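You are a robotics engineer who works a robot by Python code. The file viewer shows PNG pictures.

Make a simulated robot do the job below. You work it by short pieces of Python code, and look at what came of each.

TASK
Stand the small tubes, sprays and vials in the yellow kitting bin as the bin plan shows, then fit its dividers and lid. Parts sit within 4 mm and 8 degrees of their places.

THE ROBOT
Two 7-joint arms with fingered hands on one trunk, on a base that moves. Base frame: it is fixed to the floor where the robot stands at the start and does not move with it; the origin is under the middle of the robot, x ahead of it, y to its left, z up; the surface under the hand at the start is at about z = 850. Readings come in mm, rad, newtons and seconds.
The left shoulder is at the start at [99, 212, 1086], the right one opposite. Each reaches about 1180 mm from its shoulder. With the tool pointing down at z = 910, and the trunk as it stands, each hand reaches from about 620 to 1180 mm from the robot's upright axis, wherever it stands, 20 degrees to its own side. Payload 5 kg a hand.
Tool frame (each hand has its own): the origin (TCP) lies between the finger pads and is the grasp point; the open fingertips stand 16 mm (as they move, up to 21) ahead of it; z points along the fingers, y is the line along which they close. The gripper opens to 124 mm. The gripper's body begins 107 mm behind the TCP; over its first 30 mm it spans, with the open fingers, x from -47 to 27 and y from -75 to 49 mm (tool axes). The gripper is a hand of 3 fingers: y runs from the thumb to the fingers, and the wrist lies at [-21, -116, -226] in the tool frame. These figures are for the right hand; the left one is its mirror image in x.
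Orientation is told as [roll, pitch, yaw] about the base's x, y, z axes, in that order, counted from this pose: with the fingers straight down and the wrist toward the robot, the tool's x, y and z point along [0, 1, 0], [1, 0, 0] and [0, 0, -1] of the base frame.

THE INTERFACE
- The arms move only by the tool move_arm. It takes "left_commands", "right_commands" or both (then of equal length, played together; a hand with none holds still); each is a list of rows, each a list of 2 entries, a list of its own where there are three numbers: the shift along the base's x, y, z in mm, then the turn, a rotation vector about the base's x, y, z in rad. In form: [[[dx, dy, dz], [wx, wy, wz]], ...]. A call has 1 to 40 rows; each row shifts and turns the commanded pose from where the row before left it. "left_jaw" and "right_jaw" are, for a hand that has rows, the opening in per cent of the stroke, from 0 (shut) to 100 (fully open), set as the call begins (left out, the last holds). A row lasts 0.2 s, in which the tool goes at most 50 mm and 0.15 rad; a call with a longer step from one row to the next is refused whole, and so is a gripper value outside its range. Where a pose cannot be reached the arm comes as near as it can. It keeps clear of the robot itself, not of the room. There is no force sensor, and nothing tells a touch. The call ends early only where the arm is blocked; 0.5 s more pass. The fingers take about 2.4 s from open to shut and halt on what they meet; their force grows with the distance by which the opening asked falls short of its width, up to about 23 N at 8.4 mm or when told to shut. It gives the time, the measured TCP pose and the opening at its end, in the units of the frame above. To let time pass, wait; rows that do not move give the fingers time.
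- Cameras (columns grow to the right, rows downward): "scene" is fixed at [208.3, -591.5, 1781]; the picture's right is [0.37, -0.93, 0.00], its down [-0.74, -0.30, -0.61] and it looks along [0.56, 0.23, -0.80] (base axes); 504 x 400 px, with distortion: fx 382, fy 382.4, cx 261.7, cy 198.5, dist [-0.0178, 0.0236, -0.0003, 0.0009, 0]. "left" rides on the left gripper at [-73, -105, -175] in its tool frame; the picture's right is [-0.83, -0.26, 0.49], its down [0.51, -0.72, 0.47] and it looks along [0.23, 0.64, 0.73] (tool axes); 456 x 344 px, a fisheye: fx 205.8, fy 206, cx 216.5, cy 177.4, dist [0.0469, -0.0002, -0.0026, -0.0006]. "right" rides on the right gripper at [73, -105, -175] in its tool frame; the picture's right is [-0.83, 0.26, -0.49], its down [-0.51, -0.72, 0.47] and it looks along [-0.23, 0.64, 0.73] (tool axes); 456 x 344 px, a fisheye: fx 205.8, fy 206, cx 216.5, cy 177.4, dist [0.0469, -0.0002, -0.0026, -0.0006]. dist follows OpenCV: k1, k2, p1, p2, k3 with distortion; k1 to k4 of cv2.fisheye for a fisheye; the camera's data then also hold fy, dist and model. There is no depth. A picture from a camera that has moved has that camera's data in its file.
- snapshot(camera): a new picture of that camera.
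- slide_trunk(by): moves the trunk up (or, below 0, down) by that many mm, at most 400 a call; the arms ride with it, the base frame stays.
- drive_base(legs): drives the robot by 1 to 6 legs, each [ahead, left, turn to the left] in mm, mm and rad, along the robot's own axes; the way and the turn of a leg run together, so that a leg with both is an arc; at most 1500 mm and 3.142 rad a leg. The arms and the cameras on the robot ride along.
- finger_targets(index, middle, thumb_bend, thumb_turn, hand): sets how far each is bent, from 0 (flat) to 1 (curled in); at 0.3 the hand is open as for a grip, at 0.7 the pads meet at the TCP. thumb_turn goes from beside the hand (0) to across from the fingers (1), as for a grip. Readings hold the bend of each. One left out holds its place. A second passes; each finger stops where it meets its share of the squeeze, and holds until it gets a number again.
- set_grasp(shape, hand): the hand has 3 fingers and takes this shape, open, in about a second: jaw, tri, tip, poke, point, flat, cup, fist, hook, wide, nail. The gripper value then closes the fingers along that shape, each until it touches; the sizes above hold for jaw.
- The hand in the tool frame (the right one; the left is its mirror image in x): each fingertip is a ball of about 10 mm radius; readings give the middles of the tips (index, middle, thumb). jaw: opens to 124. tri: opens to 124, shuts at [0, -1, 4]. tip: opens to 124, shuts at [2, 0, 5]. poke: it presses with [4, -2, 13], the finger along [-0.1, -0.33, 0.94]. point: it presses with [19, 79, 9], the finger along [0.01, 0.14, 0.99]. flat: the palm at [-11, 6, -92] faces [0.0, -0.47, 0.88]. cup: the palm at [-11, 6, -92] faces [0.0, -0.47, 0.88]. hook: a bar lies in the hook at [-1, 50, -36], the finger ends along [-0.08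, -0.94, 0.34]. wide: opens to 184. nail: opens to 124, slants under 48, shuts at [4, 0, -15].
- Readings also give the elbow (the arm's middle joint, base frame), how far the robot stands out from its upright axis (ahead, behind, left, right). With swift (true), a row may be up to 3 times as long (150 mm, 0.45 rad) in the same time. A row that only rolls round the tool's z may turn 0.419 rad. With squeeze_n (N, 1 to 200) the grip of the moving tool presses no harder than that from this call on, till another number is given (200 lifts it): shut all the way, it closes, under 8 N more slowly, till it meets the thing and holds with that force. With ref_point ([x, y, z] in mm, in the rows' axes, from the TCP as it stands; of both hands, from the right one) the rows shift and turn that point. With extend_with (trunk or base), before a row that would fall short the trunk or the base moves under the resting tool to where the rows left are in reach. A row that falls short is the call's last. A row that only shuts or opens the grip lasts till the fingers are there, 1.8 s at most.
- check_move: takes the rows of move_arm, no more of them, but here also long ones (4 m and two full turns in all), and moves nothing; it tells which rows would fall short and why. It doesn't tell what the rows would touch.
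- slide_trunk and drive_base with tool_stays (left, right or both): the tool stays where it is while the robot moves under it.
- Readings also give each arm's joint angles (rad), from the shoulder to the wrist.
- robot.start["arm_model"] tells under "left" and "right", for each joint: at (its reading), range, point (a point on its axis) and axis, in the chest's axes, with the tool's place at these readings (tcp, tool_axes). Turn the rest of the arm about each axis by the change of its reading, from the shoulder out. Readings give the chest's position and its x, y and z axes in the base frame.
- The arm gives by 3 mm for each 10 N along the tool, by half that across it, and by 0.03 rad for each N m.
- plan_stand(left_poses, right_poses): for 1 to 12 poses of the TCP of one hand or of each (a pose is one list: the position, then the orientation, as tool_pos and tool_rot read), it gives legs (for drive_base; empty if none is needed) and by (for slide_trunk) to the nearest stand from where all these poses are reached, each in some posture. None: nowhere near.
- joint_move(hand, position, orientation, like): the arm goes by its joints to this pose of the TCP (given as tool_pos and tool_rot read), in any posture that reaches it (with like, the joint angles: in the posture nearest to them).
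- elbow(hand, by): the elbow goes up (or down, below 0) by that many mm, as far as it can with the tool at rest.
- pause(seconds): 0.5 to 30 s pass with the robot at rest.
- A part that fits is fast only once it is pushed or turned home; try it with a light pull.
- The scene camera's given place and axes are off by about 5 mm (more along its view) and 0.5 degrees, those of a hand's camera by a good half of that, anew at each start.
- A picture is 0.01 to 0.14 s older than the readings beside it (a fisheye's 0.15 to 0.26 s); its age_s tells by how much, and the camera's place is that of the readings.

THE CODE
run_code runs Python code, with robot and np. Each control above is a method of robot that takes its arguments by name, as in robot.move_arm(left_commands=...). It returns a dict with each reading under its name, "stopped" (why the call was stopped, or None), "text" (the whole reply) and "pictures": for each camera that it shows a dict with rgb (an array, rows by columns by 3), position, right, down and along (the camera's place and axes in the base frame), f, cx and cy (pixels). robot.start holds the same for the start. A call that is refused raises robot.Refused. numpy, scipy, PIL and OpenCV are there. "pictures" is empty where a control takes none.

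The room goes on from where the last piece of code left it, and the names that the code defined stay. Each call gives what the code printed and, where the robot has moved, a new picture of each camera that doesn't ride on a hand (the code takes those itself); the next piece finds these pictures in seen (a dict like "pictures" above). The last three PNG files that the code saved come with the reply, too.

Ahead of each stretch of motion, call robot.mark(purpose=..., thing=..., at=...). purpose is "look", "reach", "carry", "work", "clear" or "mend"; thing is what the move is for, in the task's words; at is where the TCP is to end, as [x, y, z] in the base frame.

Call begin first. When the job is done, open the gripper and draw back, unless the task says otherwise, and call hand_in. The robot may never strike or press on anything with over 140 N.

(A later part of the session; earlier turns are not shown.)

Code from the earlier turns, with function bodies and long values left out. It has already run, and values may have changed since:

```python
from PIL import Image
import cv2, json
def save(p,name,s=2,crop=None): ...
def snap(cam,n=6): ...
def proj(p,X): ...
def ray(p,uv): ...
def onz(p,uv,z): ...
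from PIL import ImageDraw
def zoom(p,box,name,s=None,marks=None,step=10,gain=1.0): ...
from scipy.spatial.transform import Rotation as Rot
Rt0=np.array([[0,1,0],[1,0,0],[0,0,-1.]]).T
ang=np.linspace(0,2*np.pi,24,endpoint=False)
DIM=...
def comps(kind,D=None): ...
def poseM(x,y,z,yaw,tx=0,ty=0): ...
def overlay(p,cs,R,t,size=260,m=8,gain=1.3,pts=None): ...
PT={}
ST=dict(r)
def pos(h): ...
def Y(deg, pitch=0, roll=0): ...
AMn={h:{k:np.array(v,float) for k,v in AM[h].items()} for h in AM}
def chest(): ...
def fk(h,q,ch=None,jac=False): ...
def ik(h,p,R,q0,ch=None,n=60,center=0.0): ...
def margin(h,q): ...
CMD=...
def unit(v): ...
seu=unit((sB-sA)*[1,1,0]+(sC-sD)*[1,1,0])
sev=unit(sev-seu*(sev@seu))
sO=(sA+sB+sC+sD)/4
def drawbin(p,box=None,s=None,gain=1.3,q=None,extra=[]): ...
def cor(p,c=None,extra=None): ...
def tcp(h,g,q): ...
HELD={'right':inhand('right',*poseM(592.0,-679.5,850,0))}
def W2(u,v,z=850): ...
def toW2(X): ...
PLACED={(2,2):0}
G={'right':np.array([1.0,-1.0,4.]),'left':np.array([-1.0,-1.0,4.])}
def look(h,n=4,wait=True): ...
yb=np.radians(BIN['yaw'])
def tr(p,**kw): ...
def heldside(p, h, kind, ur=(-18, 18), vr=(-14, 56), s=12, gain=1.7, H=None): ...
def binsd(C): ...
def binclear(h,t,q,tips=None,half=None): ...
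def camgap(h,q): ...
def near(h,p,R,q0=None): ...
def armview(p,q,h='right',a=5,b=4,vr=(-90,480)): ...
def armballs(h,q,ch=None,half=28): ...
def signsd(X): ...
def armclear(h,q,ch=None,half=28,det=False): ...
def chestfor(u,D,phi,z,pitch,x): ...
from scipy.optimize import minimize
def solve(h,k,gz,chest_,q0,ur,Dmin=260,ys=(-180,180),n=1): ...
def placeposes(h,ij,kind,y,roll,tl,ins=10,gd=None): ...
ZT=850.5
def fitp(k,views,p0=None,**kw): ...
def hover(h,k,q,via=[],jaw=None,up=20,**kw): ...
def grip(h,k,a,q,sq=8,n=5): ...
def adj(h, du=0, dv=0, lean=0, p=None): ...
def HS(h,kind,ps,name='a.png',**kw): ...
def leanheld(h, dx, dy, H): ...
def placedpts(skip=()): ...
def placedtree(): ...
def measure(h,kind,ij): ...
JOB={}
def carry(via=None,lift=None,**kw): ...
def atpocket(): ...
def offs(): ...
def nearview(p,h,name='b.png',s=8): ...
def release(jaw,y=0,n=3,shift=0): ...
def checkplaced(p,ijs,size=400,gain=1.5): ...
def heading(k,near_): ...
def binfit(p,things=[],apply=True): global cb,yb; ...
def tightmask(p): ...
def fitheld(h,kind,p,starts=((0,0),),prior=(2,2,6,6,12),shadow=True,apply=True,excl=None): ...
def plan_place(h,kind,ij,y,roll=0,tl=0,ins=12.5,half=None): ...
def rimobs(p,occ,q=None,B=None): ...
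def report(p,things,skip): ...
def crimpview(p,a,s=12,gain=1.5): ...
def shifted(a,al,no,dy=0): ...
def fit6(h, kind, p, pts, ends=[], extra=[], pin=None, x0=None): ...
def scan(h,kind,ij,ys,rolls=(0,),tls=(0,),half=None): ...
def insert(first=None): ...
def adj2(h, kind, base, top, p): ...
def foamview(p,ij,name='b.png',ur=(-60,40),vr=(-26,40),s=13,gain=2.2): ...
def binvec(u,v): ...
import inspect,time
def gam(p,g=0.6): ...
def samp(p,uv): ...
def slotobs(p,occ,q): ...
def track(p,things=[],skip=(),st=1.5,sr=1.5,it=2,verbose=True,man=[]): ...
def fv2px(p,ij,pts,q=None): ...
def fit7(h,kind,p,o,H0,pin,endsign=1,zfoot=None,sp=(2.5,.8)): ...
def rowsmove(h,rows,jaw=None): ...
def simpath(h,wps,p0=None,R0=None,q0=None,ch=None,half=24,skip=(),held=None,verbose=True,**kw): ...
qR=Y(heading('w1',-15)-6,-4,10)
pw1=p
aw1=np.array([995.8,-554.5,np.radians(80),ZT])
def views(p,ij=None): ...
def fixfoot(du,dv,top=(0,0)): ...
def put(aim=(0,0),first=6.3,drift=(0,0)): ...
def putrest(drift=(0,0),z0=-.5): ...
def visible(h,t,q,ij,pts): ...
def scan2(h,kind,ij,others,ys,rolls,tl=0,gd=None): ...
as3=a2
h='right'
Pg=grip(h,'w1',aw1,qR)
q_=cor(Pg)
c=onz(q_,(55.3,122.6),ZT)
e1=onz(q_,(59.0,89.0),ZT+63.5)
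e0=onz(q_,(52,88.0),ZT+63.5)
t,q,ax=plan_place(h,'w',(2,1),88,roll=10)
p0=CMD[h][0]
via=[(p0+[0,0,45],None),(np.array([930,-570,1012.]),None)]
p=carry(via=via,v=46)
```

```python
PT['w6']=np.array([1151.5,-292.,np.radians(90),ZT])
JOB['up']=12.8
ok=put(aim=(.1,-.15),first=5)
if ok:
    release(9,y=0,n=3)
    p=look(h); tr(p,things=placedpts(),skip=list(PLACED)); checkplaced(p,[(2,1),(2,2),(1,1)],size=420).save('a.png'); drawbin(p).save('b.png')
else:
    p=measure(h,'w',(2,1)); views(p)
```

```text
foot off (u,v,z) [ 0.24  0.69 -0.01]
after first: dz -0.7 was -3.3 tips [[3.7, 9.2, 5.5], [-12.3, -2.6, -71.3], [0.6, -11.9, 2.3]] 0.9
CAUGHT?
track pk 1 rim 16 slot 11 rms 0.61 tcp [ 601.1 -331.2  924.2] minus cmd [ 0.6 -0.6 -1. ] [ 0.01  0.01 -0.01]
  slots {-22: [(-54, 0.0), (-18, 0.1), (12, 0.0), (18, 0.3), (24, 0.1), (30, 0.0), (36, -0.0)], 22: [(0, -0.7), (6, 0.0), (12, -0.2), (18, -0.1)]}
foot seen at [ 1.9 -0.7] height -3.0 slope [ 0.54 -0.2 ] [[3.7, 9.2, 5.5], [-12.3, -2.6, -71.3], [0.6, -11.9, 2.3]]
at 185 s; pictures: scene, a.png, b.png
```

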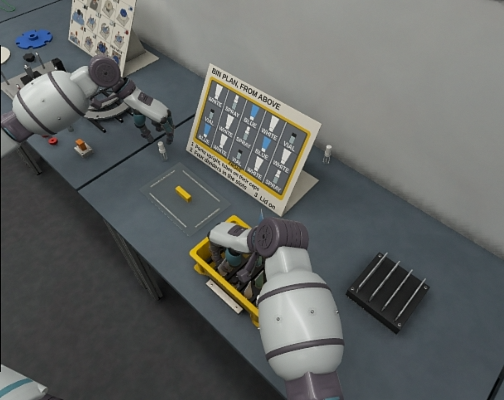

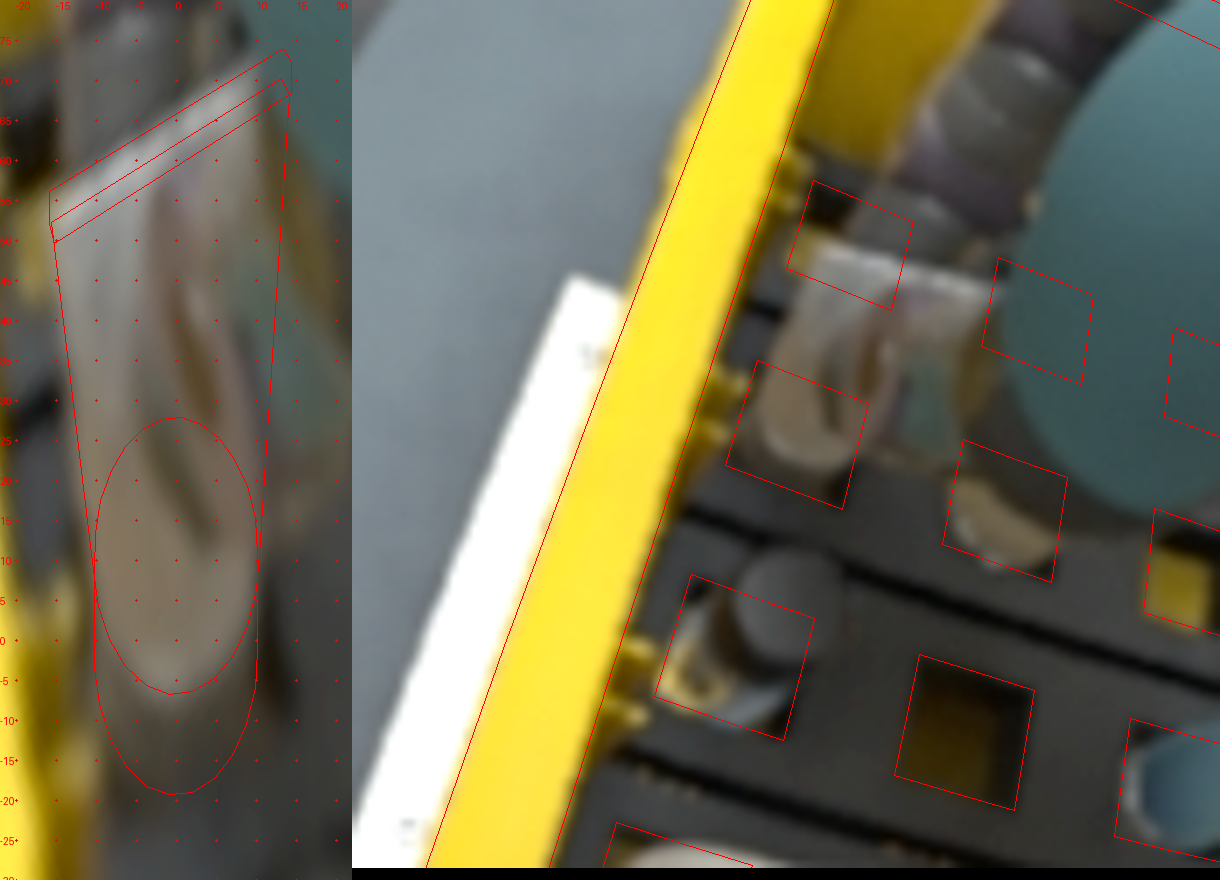

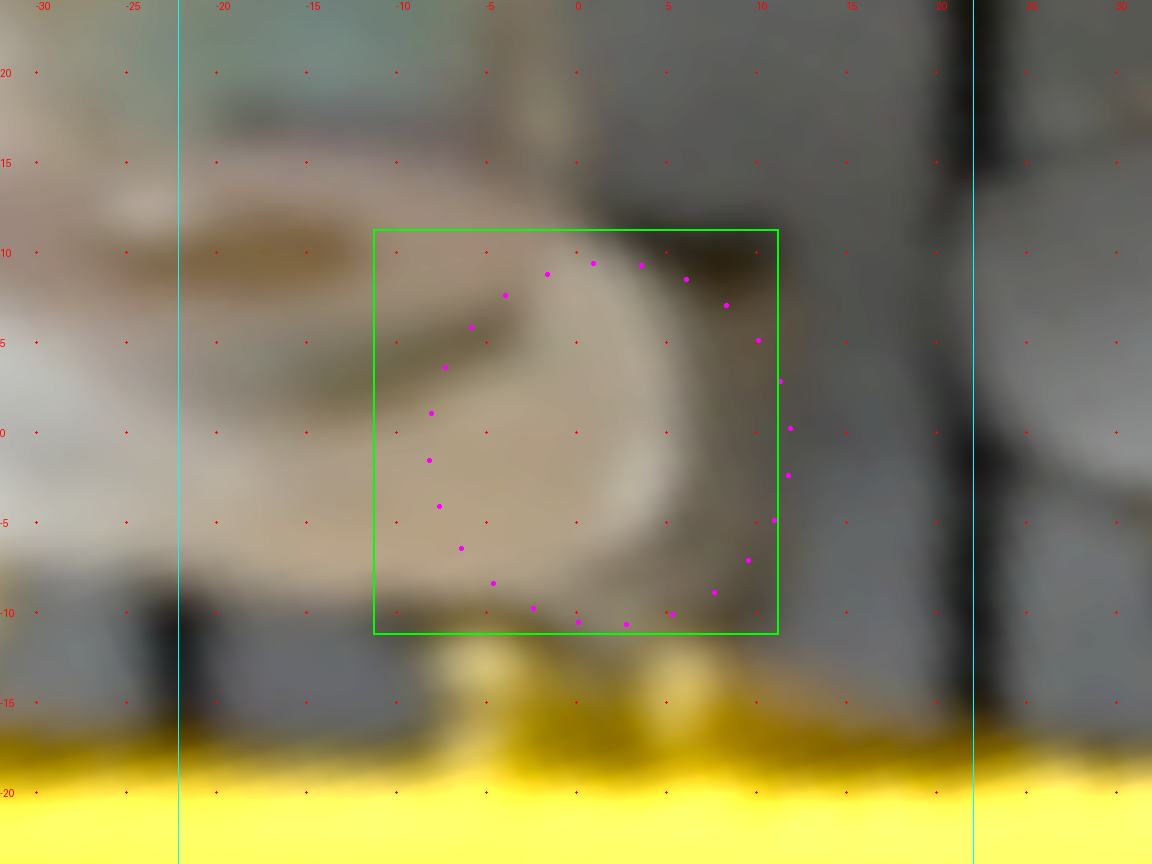

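```python
JOB['rest']=9.3
ok=putrest(z0=-1.)
assert ok
release(9,y=0,n=3)
p=look(h); tr(p,things=placedpts(),skip=list(PLACED)); checkplaced(p,[(2,1),(2,2),(1,1)],size=420).save('a.png'); drawbin(p).save('b.png')
def wallv(C): return 141.5-toW2(C)[:,1]
a=PT['s2']; q0=np.array([2.1,1.2,-1.3,1.,2.2,-1.3,-.9])
for pi in (0,-5,-10):
  for hd in (65,70,75,80,85):
    o=[]
    for ro in (-30,-35,-40,-45):
        R=Y(hd,pi,ro); t=tcp('right',[a[0],a[1],ZT+61.5],R)
        q,e,pts=ik('right',t,R,q0,n=80,center=.2); c=armclear('right',q,det=True,half=29)
        o.append('%d: e%d m%.2f sign %d(%d) wall %d(%d) j7 %.2f'%(ro,e,margin('right',q),*c['sign'],c['wall'][0]-4.5,c['wall'][1],q[6]) if e<2 else '%d: e%d'%(ro,e))
    print(pi,hd,' | '.join(o))
```

```text
after rest: dz -0.2 tips [[3.7, 9.2, 5.5], [-12.3, -2.6, -71.3], [0.6, -11.9, 2.3]] 0.9
right t 187.4 [601.7, -330.2, 915.6] [ 9.3 -5.7 67.4] gap 8.8 tips [[2.5, 14.7, 5.8], [-12.1, -4.6, -58.1], [-0.1, -16.5, 4.2]] q [1.915, 1.407, -1.194, 1.965, 2.143, -1.168, -0.668] elb [206.9, -676.6, 1074.8]  
   err [ 1.1  0.4 -0.4] None
track pk 2 rim 17 slot 11 rms 0.57 tcp [ 600.7 -331.5  966.6] minus cmd [ 0.1 -0.9 -1.4] [-0.    0.01 -0.01]
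  slots {-22: [(-18, -0.3), (12, -0.2), (18, -0.3), (24, -0.0), (30, 0.1)], 22: [(-6, 0.0), (0, 0.1), (6, -0.0), (12, -0.2), (18, -0.0), (54, -0.0)]}
0 65 -30: e5 | -35: e0 m0.46 sign 6(3) wall 20(-118) j7 -1.58 | -40: e0 m0.64 sign 7(3) wall 19(-118) j7 -1.52 | -45: e0 m0.76 sign 4(1) wall 19(-118) j7 -1.50
0 70 -30: e150 | -35: e0 m0.29 sign 17(3) wall 21(-94) j7 -1.76 | -40: e0 m0.55 sign 17(3) wall 21(-94) j7 -1.68 | -45: e0 m0.69 sign 15(1) wall 21(-94) j7 -1.66
0 75 -30: e30 | -35: e8 | -40: e0 m0.42 sign 28(3) wall 19(-94) j7 -1.85 | -45: e0 m0.60 sign 27(1) wall 19(-94) j7 -1.81
0 80 -30: e119 | -35: e35 | -40: e1 m0.12 sign 39(3) wall 17(-94) j7 -2.09 | -45: e0 m0.48 sign 38(2) wall 16(-94) j7 -1.97
0 85 -30: e150 | -35: e98 | -40: e88 | -45: e0 m0.23 sign 44(-46) wall 14(-94) j7 -2.18
-5 65 -30: e3 | -35: e0 m0.48 sign 23(3) wall 20(-118) j7 -1.59 | -40: e0 m0.65 sign 21(1) wall 19(-118) j7 -1.54 | -45: e0 m0.77 sign 15(1) wall 19(-118) j7 -1.52
-5 70 -30: e138 | -35: e0 m0.29 sign 35(3) wall 21(-94) j7 -1.78 | -40: e0 m0.55 sign 32(1) wall 21(-94) j7 -1.70 | -45: e0 m0.69 sign 27(1) wall 21(-94) j7 -1.68
-5 75 -30: e92 | -35: e10 | -40: e0 m0.39 sign 43(2) wall 19(-94) j7 -1.87 | -45: e0 m0.58 sign 38(2) wall 19(-94) j7 -1.84
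-5 80 -30: e50 | -35: e68 | -40: e5 | -45: e0 m0.43 sign 47(-46) wall 16(-94) j7 -2.00
-5 85 -30: e143 | -35: e77 | -40: e22 | -45: e3
-10 65 -30: e1 m0.13 sign 44(3) wall 21(-118) j7 -1.76 | -35: e0 m0.49 sign 40(1) wall 20(-118) j7 -1.61 | -40: e0 m0.66 sign 33(1) wall 19(-118) j7 -1.57 | -45: e0 m0.77 sign 27(2) wall 19(-118) j7 -1.55
-10 70 -30: e92 | -35: e0 m0.28 sign 50(2) wall 21(-94) j7 -1.81 | -40: e0 m0.54 sign 43(2) wall 21(-94) j7 -1.73 | -45: e0 m0.68 sign 38(2) wall 21(-94) j7 -1.71
-10 75 -30: e38 | -35: e13 | -40: e0 m0.36 sign 54(2) wall 19(-94) j7 -1.91 | -45: e0 m0.56 sign 49(2) wall 19(-94) j7 -1.86
-10 80 -30: e53 | -35: e150 | -40: e9 | -45: e0 m0.38 sign 52(-46) wall 16(-94) j7 -2.03
-10 85 -30: e98 | -35: e49 | -40: e65 | -45: e10
at 189 s; pictures: scene, a.png, b.png
```

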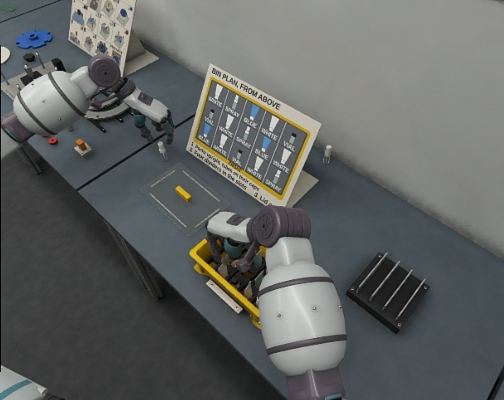

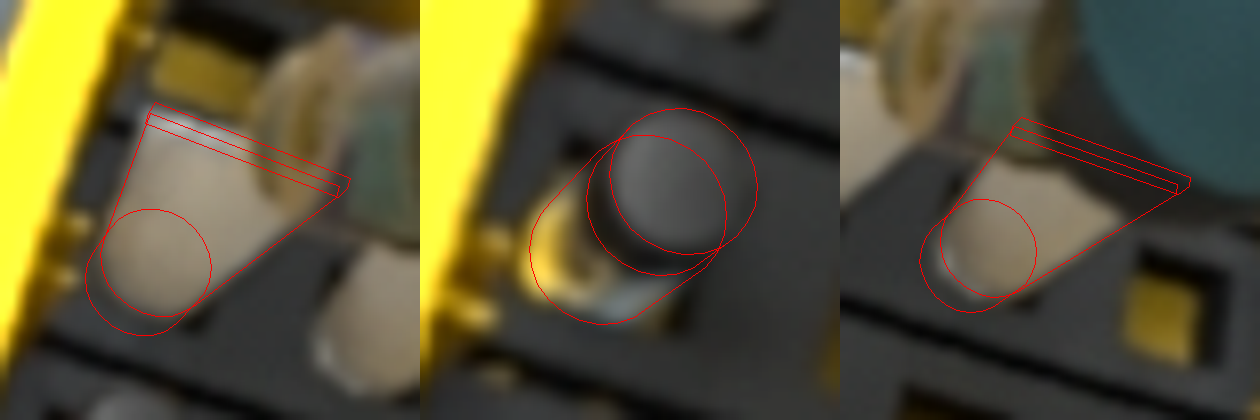

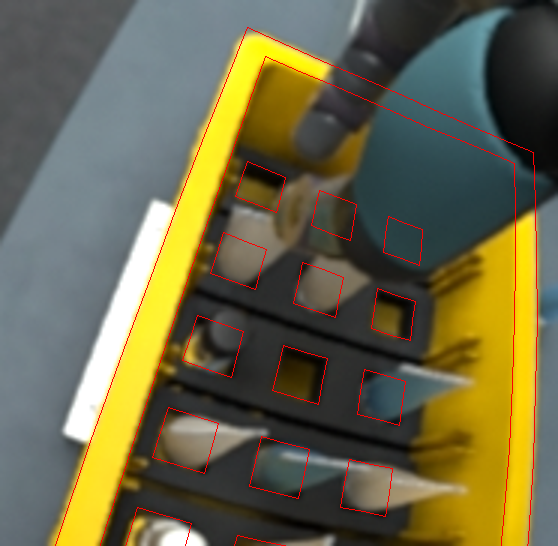

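```python
save(gam(p,.6),'a.png',s=2.6); ps=snap('scene'); zoom(gam(ps,.6),(0,150,260,400),'b.png',s=4,step=20)
print(DIM['spray'],DIM['vial']); print(AMn['right']['range'].round(2).tolist(),AMn['left']['range'].round(2).tolist())
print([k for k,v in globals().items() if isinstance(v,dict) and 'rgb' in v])
```

```text
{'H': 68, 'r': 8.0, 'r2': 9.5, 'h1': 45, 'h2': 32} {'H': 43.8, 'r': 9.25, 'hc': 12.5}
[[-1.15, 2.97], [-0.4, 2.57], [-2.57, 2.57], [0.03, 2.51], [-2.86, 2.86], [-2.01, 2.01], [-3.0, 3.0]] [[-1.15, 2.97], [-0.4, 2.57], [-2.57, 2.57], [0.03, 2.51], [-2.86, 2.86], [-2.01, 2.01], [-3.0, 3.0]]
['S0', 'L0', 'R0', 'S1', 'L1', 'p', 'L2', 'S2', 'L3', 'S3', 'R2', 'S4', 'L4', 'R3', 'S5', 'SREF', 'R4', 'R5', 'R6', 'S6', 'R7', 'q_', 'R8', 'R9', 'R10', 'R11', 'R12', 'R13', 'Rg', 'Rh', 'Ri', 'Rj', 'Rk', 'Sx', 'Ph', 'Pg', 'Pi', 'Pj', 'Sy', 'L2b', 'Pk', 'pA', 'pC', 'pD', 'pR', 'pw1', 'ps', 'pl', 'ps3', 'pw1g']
at 189 s; pictures: a.png, b.png
```

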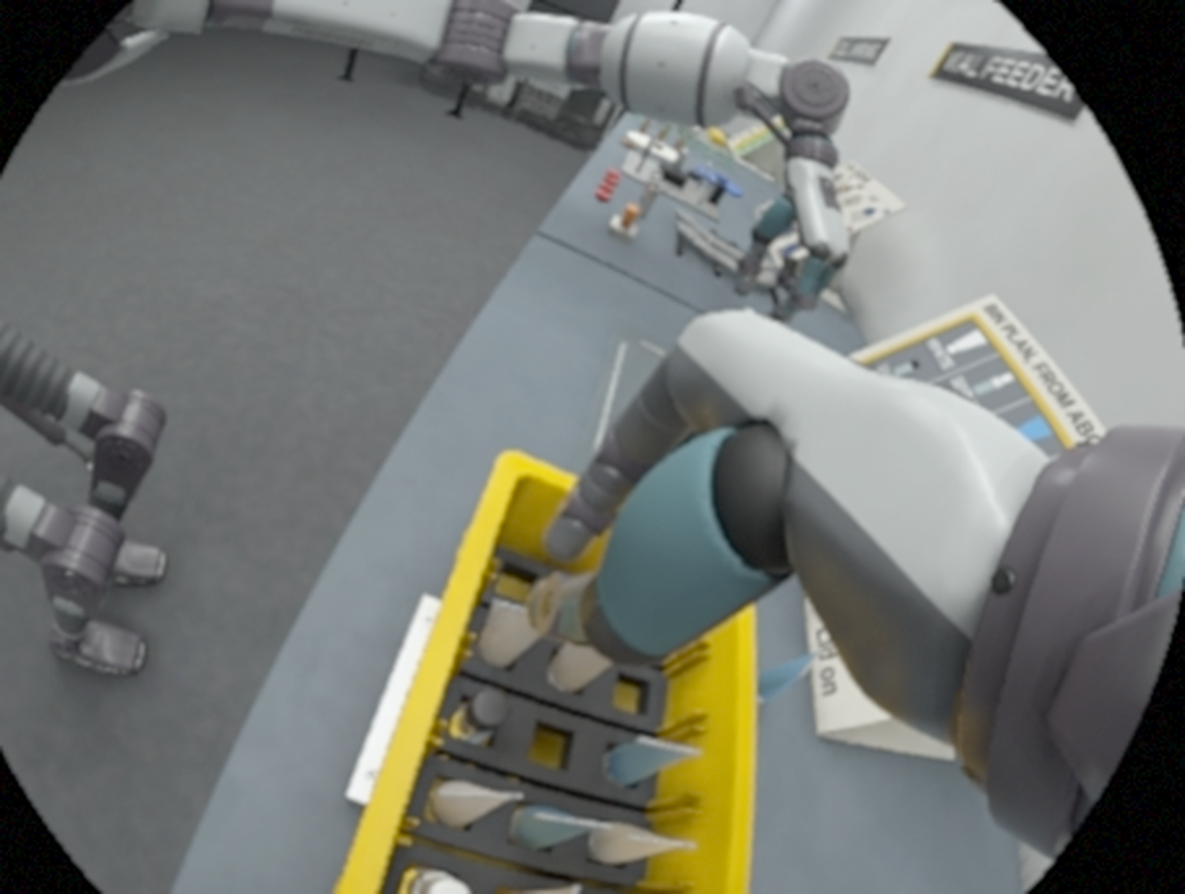

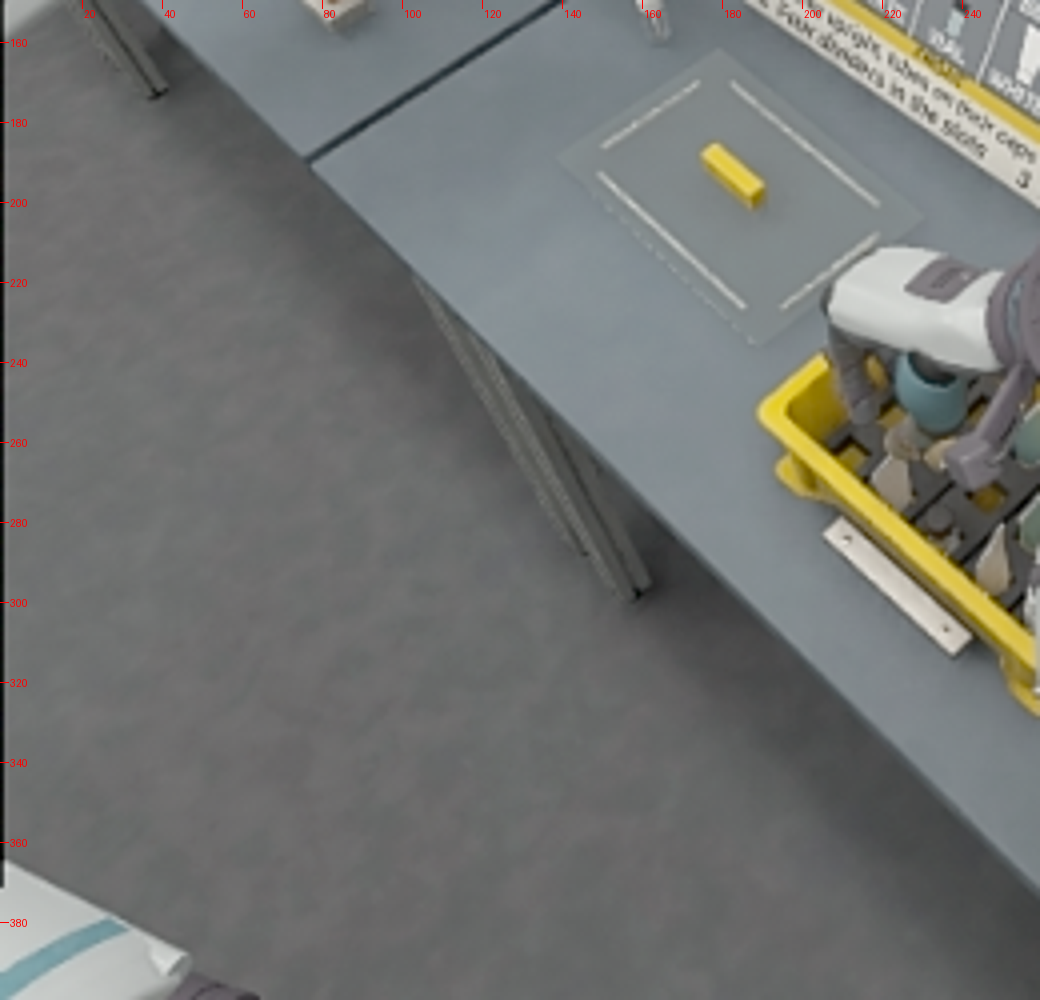

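```python
q_=cor(p)
def ony(q_,uv,y): v=ray(q_,uv); return q_['position']+v*(y-q_['position'][1])/v[1]
f1=onz(q_,(145/2.6,655/2.6),20); f2=onz(q_,(166/2.6,565/2.6),20); print('toes',f1.round(),f2.round(),'heel',onz(q_,(55/2.6,645/2.6),20).round())
print('knee fronts',ony(q_,(124/2.6,538/2.6),f1[1]).round(),ony(q_,(164/2.6,415/2.6),f2[1]).round())
qs=cor(ps)
for uv in [(158,299),(162,296),(145,288),(38,173)]: X=onz(qs,uv,0); print('leg',X.round(),toW2([X]).round())
print('seam',toW2([onz(qs,(77,190),ZT),onz(qs,(140,150),ZT)]).round())
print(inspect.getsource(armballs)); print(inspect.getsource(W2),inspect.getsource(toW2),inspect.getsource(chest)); print(yb, toW2([[0,0,0]]))
print(robot.start['arm_model']['left'].keys(), AMn['left']['point'].round(), AMn['left']['tcp'].round())
```

```text
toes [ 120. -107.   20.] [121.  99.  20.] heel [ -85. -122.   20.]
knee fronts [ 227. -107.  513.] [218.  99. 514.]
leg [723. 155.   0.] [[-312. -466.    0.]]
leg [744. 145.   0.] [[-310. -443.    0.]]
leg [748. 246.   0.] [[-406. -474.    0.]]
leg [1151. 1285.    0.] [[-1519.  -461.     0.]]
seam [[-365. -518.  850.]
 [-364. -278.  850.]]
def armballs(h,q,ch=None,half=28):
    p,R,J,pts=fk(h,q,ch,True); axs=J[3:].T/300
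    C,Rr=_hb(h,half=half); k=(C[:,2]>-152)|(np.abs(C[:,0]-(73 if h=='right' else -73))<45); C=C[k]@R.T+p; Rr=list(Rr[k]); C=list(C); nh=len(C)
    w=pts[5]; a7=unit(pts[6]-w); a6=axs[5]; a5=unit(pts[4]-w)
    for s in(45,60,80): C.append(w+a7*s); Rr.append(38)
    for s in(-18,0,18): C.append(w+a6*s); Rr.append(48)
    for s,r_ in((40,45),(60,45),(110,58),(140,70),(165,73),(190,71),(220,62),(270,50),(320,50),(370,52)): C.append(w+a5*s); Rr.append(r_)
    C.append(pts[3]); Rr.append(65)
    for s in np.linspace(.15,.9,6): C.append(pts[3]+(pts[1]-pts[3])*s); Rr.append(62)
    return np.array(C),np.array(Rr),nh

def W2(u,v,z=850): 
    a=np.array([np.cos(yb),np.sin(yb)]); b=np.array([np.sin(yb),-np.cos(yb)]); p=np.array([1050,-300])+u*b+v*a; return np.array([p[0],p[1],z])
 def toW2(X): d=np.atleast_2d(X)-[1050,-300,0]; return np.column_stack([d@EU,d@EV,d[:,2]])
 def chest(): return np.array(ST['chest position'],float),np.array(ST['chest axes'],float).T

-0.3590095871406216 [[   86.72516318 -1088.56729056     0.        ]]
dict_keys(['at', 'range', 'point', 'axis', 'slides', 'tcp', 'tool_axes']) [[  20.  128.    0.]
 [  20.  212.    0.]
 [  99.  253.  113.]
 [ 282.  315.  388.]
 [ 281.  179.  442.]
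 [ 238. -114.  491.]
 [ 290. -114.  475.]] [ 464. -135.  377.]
at 189 s; pictures: none, as the robot has not moved
```

```python
print('other board',toW2([onz(qs,(122,77),ZT),onz(qs,(68,38),ZT),onz(qs,(158,62),ZT)]).round())
def bodyclear(u,D,phi):
    o=W2(u,-517-D,0); Rz=Rot.from_euler('z',phi,degrees=True); L=np.array([W2(-312,-460,0),W2(-406,-466,0)]); l=Rz.inv().apply(L-o)
    return (np.hypot(np.maximum(l[:,0]-230,0),np.maximum(np.abs(l[:,1])-165,0))-25)
def solve2(h,k,gz,chest_,x0,ur=(-800,600),Dmin=250,ys=(-180,180),rolls=(-45,45),j7=1.15,pitch=0,fix=None,quiet=False,half=28):
    z,cp,x=chest_; lo,hi=AMn[h]['range'].T; g=np.array([PT[k][0],PT[k][1],gz]); lo=lo+.2; hi=hi-.2; lo[6]=-j7; hi[6]=j7
    def parts(v):
        ch=chestfor(v[7]*300,v[8]*300,np.degrees(v[9]),z,cp,x); p,R,pts=fk(h,v[:7],ch); return ch,p+R@G[h],R
    def rpy(R): return Rot.from_matrix(R@Rt0.T).as_euler('xyz',degrees=True)
    def eq(v): ch,p,R=parts(v); return (p-g)/300
    def ineq(v):
        ch,p,R=parts(v); C,Rr,nh=armballs(h,v[:7],ch,half); s=signsd(C)-Rr; w=wallv(C)-Rr; e=rpy(R)
        return np.concatenate([(s-v[10]*100)/100,np.where(C[:,2]>gz+60,w-v[10]*100,w-4)/100,[(e[0]-rolls[0])/50,(rolls[1]-e[0])/50,(e[2]-ys[0])/50,(ys[1]-e[2])/50,(pitch+.01-e[1])/50,(e[1]+pitch+.01)/50],(bodyclear(v[7]*300,v[8]*300,np.degrees(v[9]))-60)/300])
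    b=list(zip(lo,hi))+([(ur[0]/300,ur[1]/300),(Dmin/300,2.2),(yb-1.,yb+1.)] if fix is None else [(fix[0]/300,)*2,(fix[1]/300,)*2,(np.radians(fix[2]),)*2])+[(-1,.5)]
    s=minimize(lambda v:-v[10],x0,method='SLSQP',bounds=b,constraints=[dict(type='eq',fun=eq),dict(type='ineq',fun=ineq)],options=dict(maxiter=80))
    ch,p,R=parts(s.x); good=np.abs(eq(s.x)).max()<.01 and ineq(s.x).min()>-.02
    if not quiet: print(h,k,chest_,'ok' if good else 'NO','clear',round(s.x[10]*100,1),'q',s.x[:7].round(2),'u,D,phi',(s.x[7:]*[300,300,57.3,0])[:3].round(),'rpy',rpy(R).round(),'elbow',toW2(fk(h,s.x[:7],ch)[2][3]).round())
    return s.x,good
t0=time.time()
for ch_ in ((1099,36,82),(1250,20,60),(1380,0,0)):
    for u0,ph in ((-200,-1.),(-600,-.8)):
        x0=np.array([2.,.6,-1.,1.,1.9,-1.3,-.8,u0/300,1.,ph,0])
        solve2('left','v3',888,ch_,x0,rolls=(8,24),ys=(-170,-60))
        solve2('left','w6',907,ch_,x0,rolls=(10,36),ys=(-170,-119),pitch=4,half=24)
print(time.time()-t0)
```

```text
other board [[ -762.   -75.   850.]
 [-1196.   -68.   850.]
 [ -740.    92.   850.]]
left v3 (1099, 36, 82) ok clear 17.0 q [ 1.1   1.13 -0.06  1.7   1.5  -1.34 -1.04] u,D,phi [-152.  291.  -59.] rpy [  24.   -0. -121.] elbow [[-519. -233.  920.]]
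left w6 (1099, 36, 82) ok clear 14.6 q [ 1.01  1.38 -0.2   1.83  1.74 -0.95 -1.15] u,D,phi [-292.  250.  -71.] rpy [  33.   -4. -140.] elbow [[-593. -134. 1008.]]
left v3 (1099, 36, 82) ok clear 16.7 q [ 2.06  0.52 -1.17  0.92  1.52 -1.04 -1.01] u,D,phi [-532.  378.  -55.] rpy [  24.   -0. -121.] elbow [[-581. -221. 1039.]]
left w6 (1099, 36, 82) ok clear 14.6 q [ 2.    0.62 -1.14  1.16  1.59 -0.93 -1.15] u,D,phi [-573.  298.  -61.] rpy [  33.   -4. -140.] elbow [[-597. -132. 1020.]]
left v3 (1250, 20, 60) ok clear 18.4 q [ 2.08  0.75 -2.37  0.9   2.54 -0.46 -1.15] u,D,phi [-658.  352.  -78.] rpy [  22.   -0. -118.] elbow [[-564. -191. 1277.]]
left w6 (1250, 20, 60) ok clear 10.4 q [ 1.66  1.27 -1.53  1.52  1.81 -0.51 -1.15] u,D,phi [-459.  280.  -78.] rpy [  32.   -4. -137.] elbow [[-604. -108. 1199.]]
left v3 (1250, 20, 60) ok clear 19.9 q [ 2.2   0.69 -2.37  1.38  2.39 -0.35 -1.15] u,D,phi [-317.  297.  -49.] rpy [  20.   -0. -115.] elbow [[-543. -178. 1325.]]
left w6 (1250, 20, 60) ok clear 18.9 q [ 2.12  0.34 -2.37  0.99  2.53 -0.48 -1.15] u,D,phi [-606.  250.  -62.] rpy [  22.    4. -129.] elbow [[-515. -136. 1310.]]
left v3 (1380, 0, 0) ok clear 21.2 q [ 0.2   1.61 -0.85  1.6   2.12 -0.25 -1.15] u,D,phi [-175.  250.  -78.] rpy [  18.    0. -111.] elbow [[-511. -161. 1378.]]
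left w6 (1380, 0, 0) ok clear -44.1 q [ 0.85  0.6  -0.72  1.05  0.95 -0.77 -1.02] u,D,phi [-411.  338.  -64.] rpy [  36.    4. -119.] elbow [[-506. -285. 1132.]]
left v3 (1380, 0, 0) ok clear 18.2 q [ 1.24  0.86 -1.62  0.86  1.95 -0.5  -1.1 ] u,D,phi [-556.  322.  -78.] rpy [  23.    0. -119.] elbow [[-571. -190. 1267.]]
left w6 (1380, 0, 0) ok clear 27.6 q [ 1.68  0.93 -2.37  1.38 -0.22  0.31  1.12] u,D,phi [-246.  250.  -61.] rpy [  26.   -2. -132.] elbow [[-472. -140. 1388.]]
9.30472707748413
at 189 s; pictures: none, as the robot has not moved
```

```python
def ikz(h,p,R,q0,ch,ez=1050,n=60):
    q=np.array(q0,float); lo,hi=AMn[h]['range'].T; Rd=R.as_matrix()@Rt0
    for i in range(n):
        pp,Rt,J,pts=fk(h,q,ch,True); e=np.concatenate([p-pp,300*cv2.Rodrigues(Rd@Rt.T)[0].ravel(),[(ez-pts[3][2])*.15]])
        Je=np.zeros(7); Je[:3]=np.cross(J[3:,:3].T/300,pts[3]-pts[:3])[:,2]*.15; J=np.vstack([J,Je])
        if np.linalg.norm(e)<.2: break
        e2=e*min(1,150/np.linalg.norm(e)); q=np.clip(q+J.T@np.linalg.solve(J@J.T+30*np.eye(7),e2),lo,hi)
    return q,np.linalg.norm(e[:6]),pts
def clr(h,q,ch,half,gz):
    C,Rr,nh=armballs(h,q,ch,half); s=signsd(C)-Rr; w=wallv(C)-Rr; wa=np.where(C[:,2]>gz+60,w,w+12); return min(s.min(),wa.min())
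qv=np.array([2.06,.52,-1.17,.92,1.52,-1.04,-1.01]); h='left'
Ppl=[placeposes(h,(1,0),'v',0,22,0,ins=12),placeposes(h,(0,0),'w',-45,30,3,ins=12)]
res=[]; t0=time.time()
for u,D,phi in [(-550,300,-60),(-500,290,-65),(-450,290,-65),(-450,290,-75),(-400,290,-70),(-350,280,-70),(-300,260,-70),(-250,250,-70),(-250,250,-60),(-200,250,-60)]:
    ch=chestfor(u,D,phi,1099,36,82); o=[]
    for k,gz,ros,hds,pi,hf in(('v3',888,(20,24),(-115,-120,-125),0,28),('w6',907,(28,33),(-130,-135,-140),-4,24)):
        best=(-99,)
        for ro in ros:
            for hd in hds:
                R=Y(hd,pi,ro); t=tcp(h,[PT[k][0],PT[k][1],gz],R); q,e,pts=ikz(h,t,R,qv,ch)
                if e<2: best=max(best,(round(clr(h,q,ch,hf,gz)),ro,hd,round(q[6],2),round(margin(h,q),2)))
        o.append(best)
    for t,R in Ppl:
        q,e,pts=ikz(h,t,R,np.array([2,.3,-1.2,1.4,1.2,-1.2,.9]),ch,n=100); o.append((round(e),q.round(1).tolist(),round(margin(h,q),2)))
    print((u,D,phi),'body',bodyclear(u,D,phi).min().round(),*[str(x).replace('np.float64','') for x in o])
print(time.time()-t0)
```

```text
(-550, 300, -60) body 108.0 (13, 20, -115, (-0.57), (0.89)) (13, 33, -140, (-1.17), (0.88)) (69, [2.1, -0.4, -1.3, 0.8, 0.6, -2.0, 1.5], (0.0)) (0, [2.1, -0.2, -1.4, 1.2, 0.6, -1.9, 0.8], (0.1))
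(-500, 290, -65) body 55.0 (13, 20, -115, (-0.53), (0.93)) (14, 33, -140, (-1.1), (0.91)) (118, [2.1, -0.1, -1.4, 1.2, 0.9, -2.0, 1.7], (0.0)) (5, [2.1, 0.0, -1.4, 1.5, 0.6, -2.0, 0.9], (0.0))
(-450, 290, -65) body 36.0 (13, 20, -115, (-0.55), (0.95)) (14, 33, -140, (-1.12), (0.93)) (140, [2.1, -0.0, -1.4, 1.4, 1.0, -2.0, 1.8], (0.0)) (28, [2.1, 0.1, -1.4, 1.6, 0.7, -2.0, 1.0], (0.0))
(-450, 290, -75) body 62.0 (13, 20, -115, (-0.55), (0.9)) (14, 33, -140, (-1.11), (0.94)) (158, [2.1, 0.2, -1.4, 1.6, 1.1, -2.0, 1.9], (0.0)) (50, [2.1, 0.4, -1.4, 1.8, 0.7, -2.0, 1.1], (0.0))
(-400, 290, -70) body 50.0 (13, 20, -115, (-0.59), (0.88)) (14, 33, -140, (-1.15), (0.92)) (165, [2.1, 0.2, -1.4, 1.6, 1.1, -2.0, 2.0], (0.0)) (59, [2.1, 0.3, -1.4, 1.9, 0.7, -2.0, 1.1], (0.0))
(-350, 280, -70) body 44.0 (13, 20, -115, (-0.62), (0.81)) (13, 33, -140, (-1.17), (0.83)) (180, [2.1, 0.3, -1.4, 1.8, 1.2, -2.0, 2.1], (0.0)) (84, [2.1, 0.4, -1.4, 2.0, 0.8, -2.0, 1.2], (0.0))
(-300, 260, -70) body 59.0 (13, 20, -115, (-0.64), (0.71)) (12, 33, -140, (-1.19), (0.73)) (194, [2.1, 0.3, -1.4, 1.9, 1.4, -2.0, 2.3], (0.0)) (115, [2.1, 0.4, -1.4, 2.1, 0.9, -2.0, 1.3], (0.0))
(-250, 250, -70) body 84.0 (-99,) (8, 33, -140, (-1.24), (0.67)) (200, [2.1, 0.4, -1.3, 2.1, 1.5, -2.0, 2.4], (0.0)) (139, [2.1, 0.5, -1.4, 2.3, 0.9, -2.0, 1.4], (0.0))
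(-250, 250, -60) body 53.0 (14, 20, -115, (-0.66), (0.72)) (10, 33, -140, (-1.21), (0.74)) (194, [2.1, 0.2, -1.4, 2.0, 1.4, -2.0, 2.3], (0.0)) (116, [2.1, 0.3, -1.4, 2.2, 0.9, -2.0, 1.3], (0.0))
(-200, 250, -60) body 91.0 (14, 20, -115, (-0.74), (0.7)) (4, 33, -140, (-1.29), (0.71)) (199, [2.1, 0.2, -1.4, 2.1, 1.5, -2.0, 2.4], (0.0)) (133, [2.1, 0.3, -1.4, 2.3, 0.9, -2.0, 1.4], (0.0))
1.1982073783874512
at 189 s; pictures: none, as the robot has not moved
```

```python
def drawballs(p,C,Rr,box,s=6,gain=1.2,lines=[]):
    q=cor(p); m=np.zeros(((box[3]-box[1])*s,(box[2]-box[0])*s),np.uint8)
    for c,r_ in zip(C,Rr):
        d=unit(c-q['position']); e1=unit(np.cross(d,[.3,.2,1])); e2=np.cross(d,e1); D=np.linalg.norm(c-q['position'])
        if D<r_*1.3 or d@q['along']<.2: continue
        k=r_/np.sqrt(1-(r_/D)**2); u=(proj(q,c+k*(np.cos(ang)[:,None]*e1+np.sin(ang)[:,None]*e2))-[box[0]-.5,box[1]-.5])*s
        cv2.fillConvexPoly(m,u.round().astype(np.int32),1)
    im=np.array(Image.fromarray(np.clip(p['rgb']*float(gain),0,255).astype(np.uint8)).crop(box).resize(m.shape[::-1],Image.BICUBIC))
    im[(m-cv2.erode(m,np.ones((3,3),np.uint8)))>0]=[255,0,0]; im=Image.fromarray(im); d=ImageDraw.Draw(im)
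    for X in lines: d.line([tuple(a) for a in (proj(q,X)-[box[0]-.5,box[1]-.5])*s],fill=(0,255,0))
    return im
def dense(P,n=12): P=np.array(P,float); t=np.linspace(0,len(P)-1,n*(len(P)-1)+1); return np.column_stack([np.interp(t,range(len(P)),P[:,i]) for i in range(3)])
BOARD=dense([sO+a*213*seu+b*153*sev for a,b in((-1,-1),(1,-1),(1,1),(-1,1),(-1,-1))])
print(toW2(BOARD[::12]).round())
C,Rr,nh=armballs('left',np.array(ST['left_joint angles']),half=28)
print(fk('left',np.array(ST['left_joint angles']))[0],pos('left'))
drawballs(p,C,Rr,(150,0,420,150),s=5,lines=[BOARD]).save('a.png')
drawballs(ps,C,Rr,(0,30,340,230),s=4,lines=[BOARD]).save('b.png')
drawballs(pw1,C[:1],Rr[:1],(0,0,230,344),s=3,lines=[BOARD,dense([W2(-170,28),W2(90,28),W2(90,-43,1020)]),dense([W2(-300,141.5),W2(300,141.5)])]).save('c.png')
```

```text
[[-250. -174.  849.]
 [ 175. -163.  851.]
 [ 170.  -11. 1116.]
 [-256.  -21. 1114.]
 [-250. -174.  849.]]
[917.01063498  43.5527578  939.39144891] [918.5  43.4 939. ]
at 189 s; pictures: a.png, b.png, c.png
```

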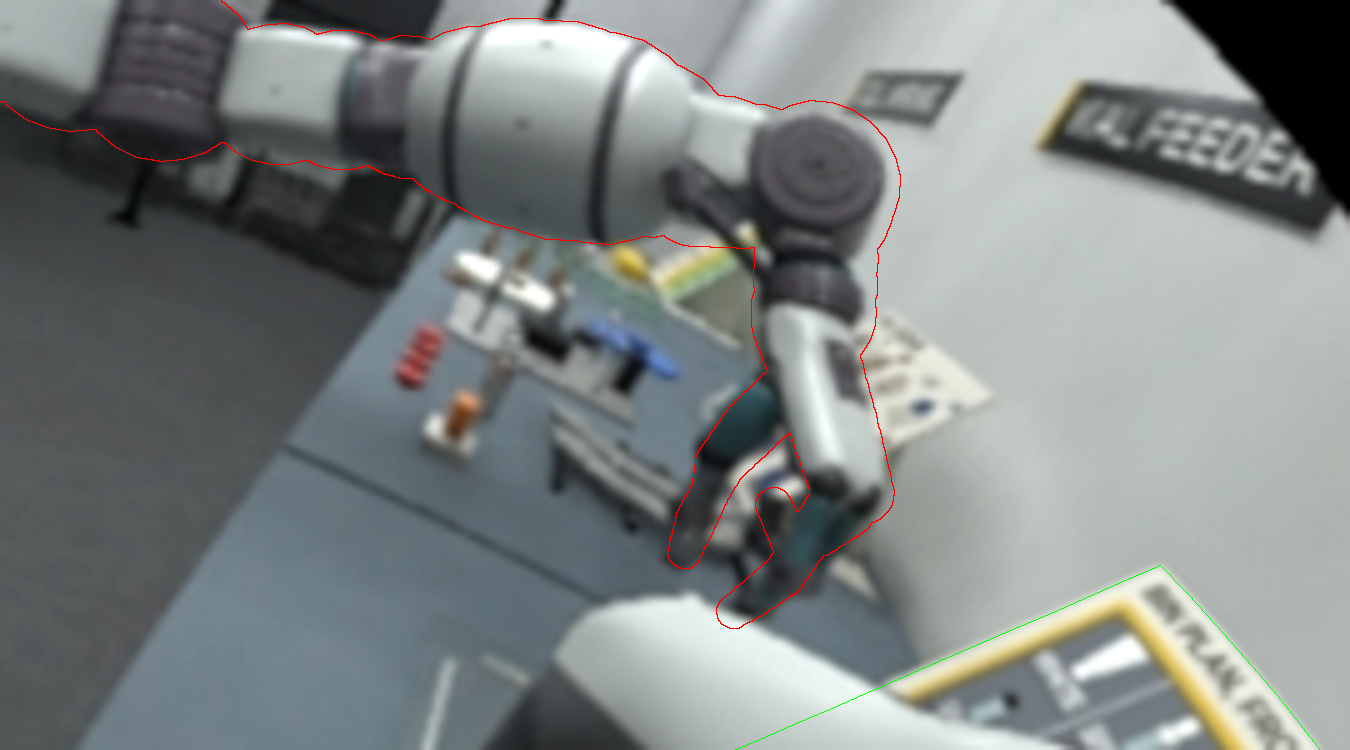

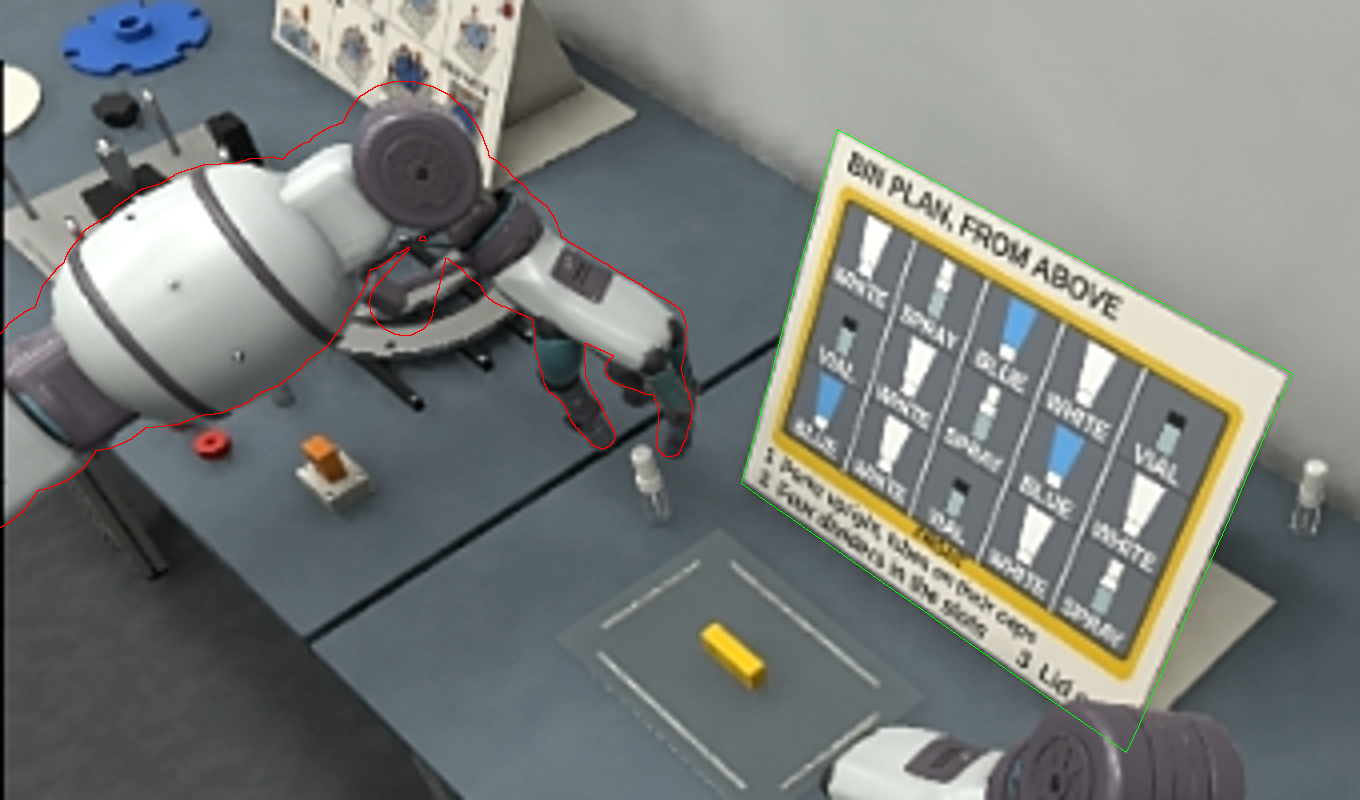

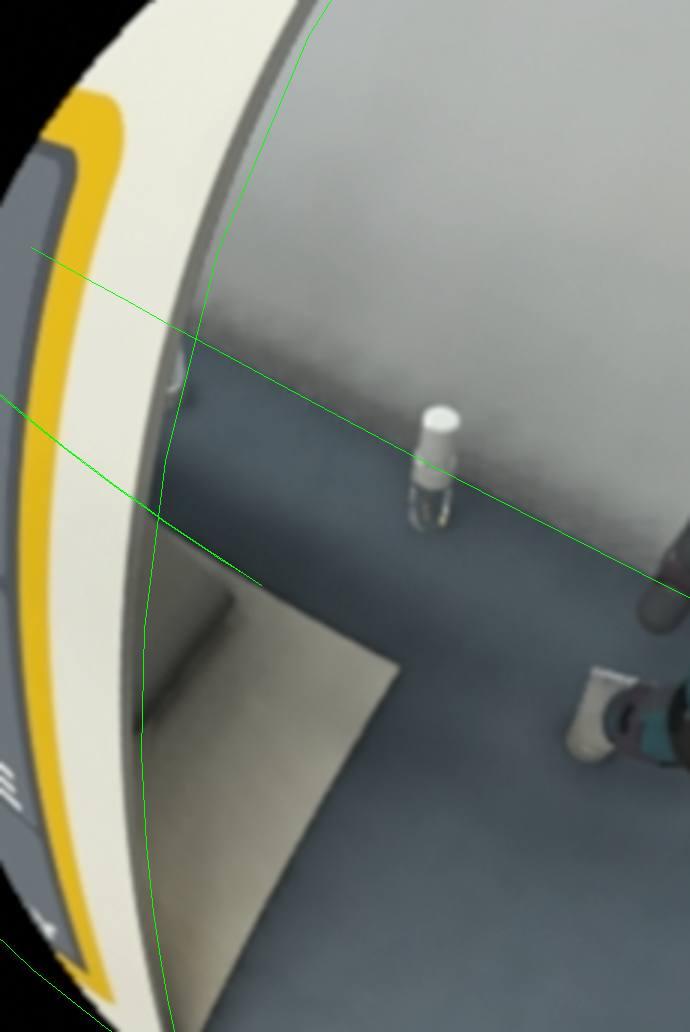

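```python
print(camgap('right',np.array([2.059,1.431,-1.218,1.827,2.262,-1.497,-0.885])))
qr=np.array([2.1,1.2,-1.3,1.,2.2,-1.3,-.9]); ql=np.array([2.044,0.003,-1.241,1.428,1.674,-1.237,-0.461])
PL12=placeposes('left',(1,2),'s',-90,0,0,ins=12)
for u,D,phi in [(87,571,0),(200,571,0),(300,571,0),(400,571,0),(300,500,0),(400,500,0),(500,500,0),(300,500,15),(400,500,15),(400,450,15),(500,450,15),(500,450,30)]:
    ch=chestfor(u,D,phi,1099,36,82); o=[]
    for ro in(-20,-25,-30,-35):
        best=(-99,)
        for hd in(55,60,65,70,75,80):
            R=Y(hd,0,ro); t=tcp('right',[PT['s2'][0],PT['s2'][1],912],R); q,e,pts=ikz('right',t,R,qr,ch,ez=1085)
            if e<2 and q[6]>-1.25: best=max(best,(round(clr('right',q,ch,28,912)),hd,round(q[6],2),round(margin('right',q),2)))
        t,R=placeposes('right',(0,1),'s',88,ro,0,ins=12); q,e,pts=ikz('right',t,R,np.array([1.9,1.4,-1.2,1.96,2.15,-1.2,-.65]),ch,ez=1075)
        o.append('%d %s pl e%d j7 %.2f m%.2f |'%(ro,str(best).replace('np.float64',''),e,q[6],margin('right',q)))
    q,e,pts=ikz('left',*PL12,ql,ch,ez=1025)
    print((u,D,phi),*o,'L e%d j7 %.2f m%.2f'%(e,q[6],margin('left',q)))
```

```text
(83, 68)
(87, 571, 0) -20 (-99,) pl e0 j7 -0.67 m0.46 | -25 (-99,) pl e0 j7 -0.66 m0.41 | -30 (-99,) pl e0 j7 -0.63 m0.36 | -35 (-99,) pl e0 j7 -0.60 m0.31 | L e0 j7 -0.55 m0.28
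(200, 571, 0) -20 (-99,) pl e0 j7 -0.43 m0.46 | -25 (-99,) pl e0 j7 -0.40 m0.41 | -30 (-99,) pl e0 j7 -0.36 m0.36 | -35 (-10, 55, (-1.17), (0.51)) pl e0 j7 -0.31 m0.32 | L e0 j7 -0.62 m0.48
(300, 571, 0) -20 (-99,) pl e0 j7 -0.26 m0.52 | -25 (-99,) pl e0 j7 -0.22 m0.47 | -30 (-99,) pl e0 j7 -0.18 m0.42 | -35 (-99,) pl e0 j7 -0.13 m0.38 | L e0 j7 -0.72 m0.63
(400, 571, 0) -20 (-99,) pl e0 j7 -0.14 m0.62 | -25 (-99,) pl e0 j7 -0.10 m0.57 | -30 (-99,) pl e0 j7 -0.06 m0.53 | -35 (-99,) pl e0 j7 -0.02 m0.49 | L e0 j7 -0.84 m0.57
(300, 500, 0) -20 (20, 60, (-1.14), (0.39)) pl e0 j7 -0.09 m0.34 | -25 (17, 65, (-1.19), (0.53)) pl e0 j7 -0.06 m0.30 | -30 (10, 65, (-1.12), (0.69)) pl e0 j7 -0.02 m0.25 | -35 (18, 70, (-1.23), (0.77)) pl e0 j7 0.02 m0.21 | L e0 j7 -0.59 m0.69
(400, 500, 0) -20 (-99,) pl e0 j7 0.03 m0.45 | -25 (-3, 55, (-1.13), (0.21)) pl e0 j7 0.06 m0.41 | -30 (10, 65, (-1.21), (0.36)) pl e0 j7 0.09 m0.37 | -35 (8, 65, (-1.09), (0.57)) pl e0 j7 0.13 m0.33 | L e0 j7 -0.73 m0.63
(500, 500, 0) -20 (-99,) pl e0 j7 0.09 m0.60 | -25 (-99,) pl e0 j7 0.12 m0.56 | -30 (-99,) pl e0 j7 0.15 m0.52 | -35 (-99,) pl e0 j7 0.18 m0.49 | L e0 j7 -0.88 m0.56
(300, 500, 15) -20 (25, 70, (-1.21), (0.7)) pl e0 j7 -0.10 m0.22 | -25 (27, 70, (-1.17), (0.79)) pl e0 j7 -0.06 m0.17 | -30 (20, 70, (-1.14), (0.79)) pl e0 j7 -0.03 m0.13 | -35 (18, 70, (-1.1), (0.79)) pl e0 j7 0.01 m0.08 | L e0 j7 -0.70 m0.40
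(400, 500, 15) -20 (25, 70, (-1.22), (0.47)) pl e0 j7 0.06 m0.31 | -25 (27, 70, (-1.15), (0.66)) pl e0 j7 0.09 m0.26 | -30 (20, 70, (-1.1), (0.79)) pl e0 j7 0.13 m0.22 | -35 (28, 75, (-1.21), (0.78)) pl e0 j7 0.16 m0.18 | L e0 j7 -0.83 m0.54
(400, 450, 15) -20 (25, 70, (-0.99), (0.79)) pl e0 j7 0.18 m0.20 | -25 (31, 75, (-1.09), (0.79)) pl e0 j7 0.21 m0.16 | -30 (31, 75, (-1.05), (0.79)) pl e0 j7 0.24 m0.12 | -35 (30, 75, (-1.01), (0.78)) pl e0 j7 0.26 m0.08 | L e0 j7 -0.75 m0.62
(500, 450, 15) -20 (25, 70, (-1.02), (0.6)) pl e0 j7 0.27 m0.34 | -25 (31, 75, (-1.1), (0.69)) pl e0 j7 0.29 m0.30 | -30 (31, 75, (-1.05), (0.79)) pl e0 j7 0.31 m0.27 | -35 (30, 75, (-0.99), (0.78)) pl e0 j7 0.33 m0.24 | L e0 j7 -0.90 m0.54
(500, 450, 30) -20 (25, 70, (-0.9), (0.8)) pl e0 j7 0.28 m0.21 | -25 (31, 75, (-0.99), (0.8)) pl e0 j7 0.30 m0.17 | -30 (31, 75, (-0.95), (0.79)) pl e0 j7 0.33 m0.14 | -35 (31, 75, (-0.9), (0.79)) pl e0 j7 0.34 m0.10 | L e0 j7 -1.01 m0.39
at 189 s; pictures: none, as the robot has not moved
```

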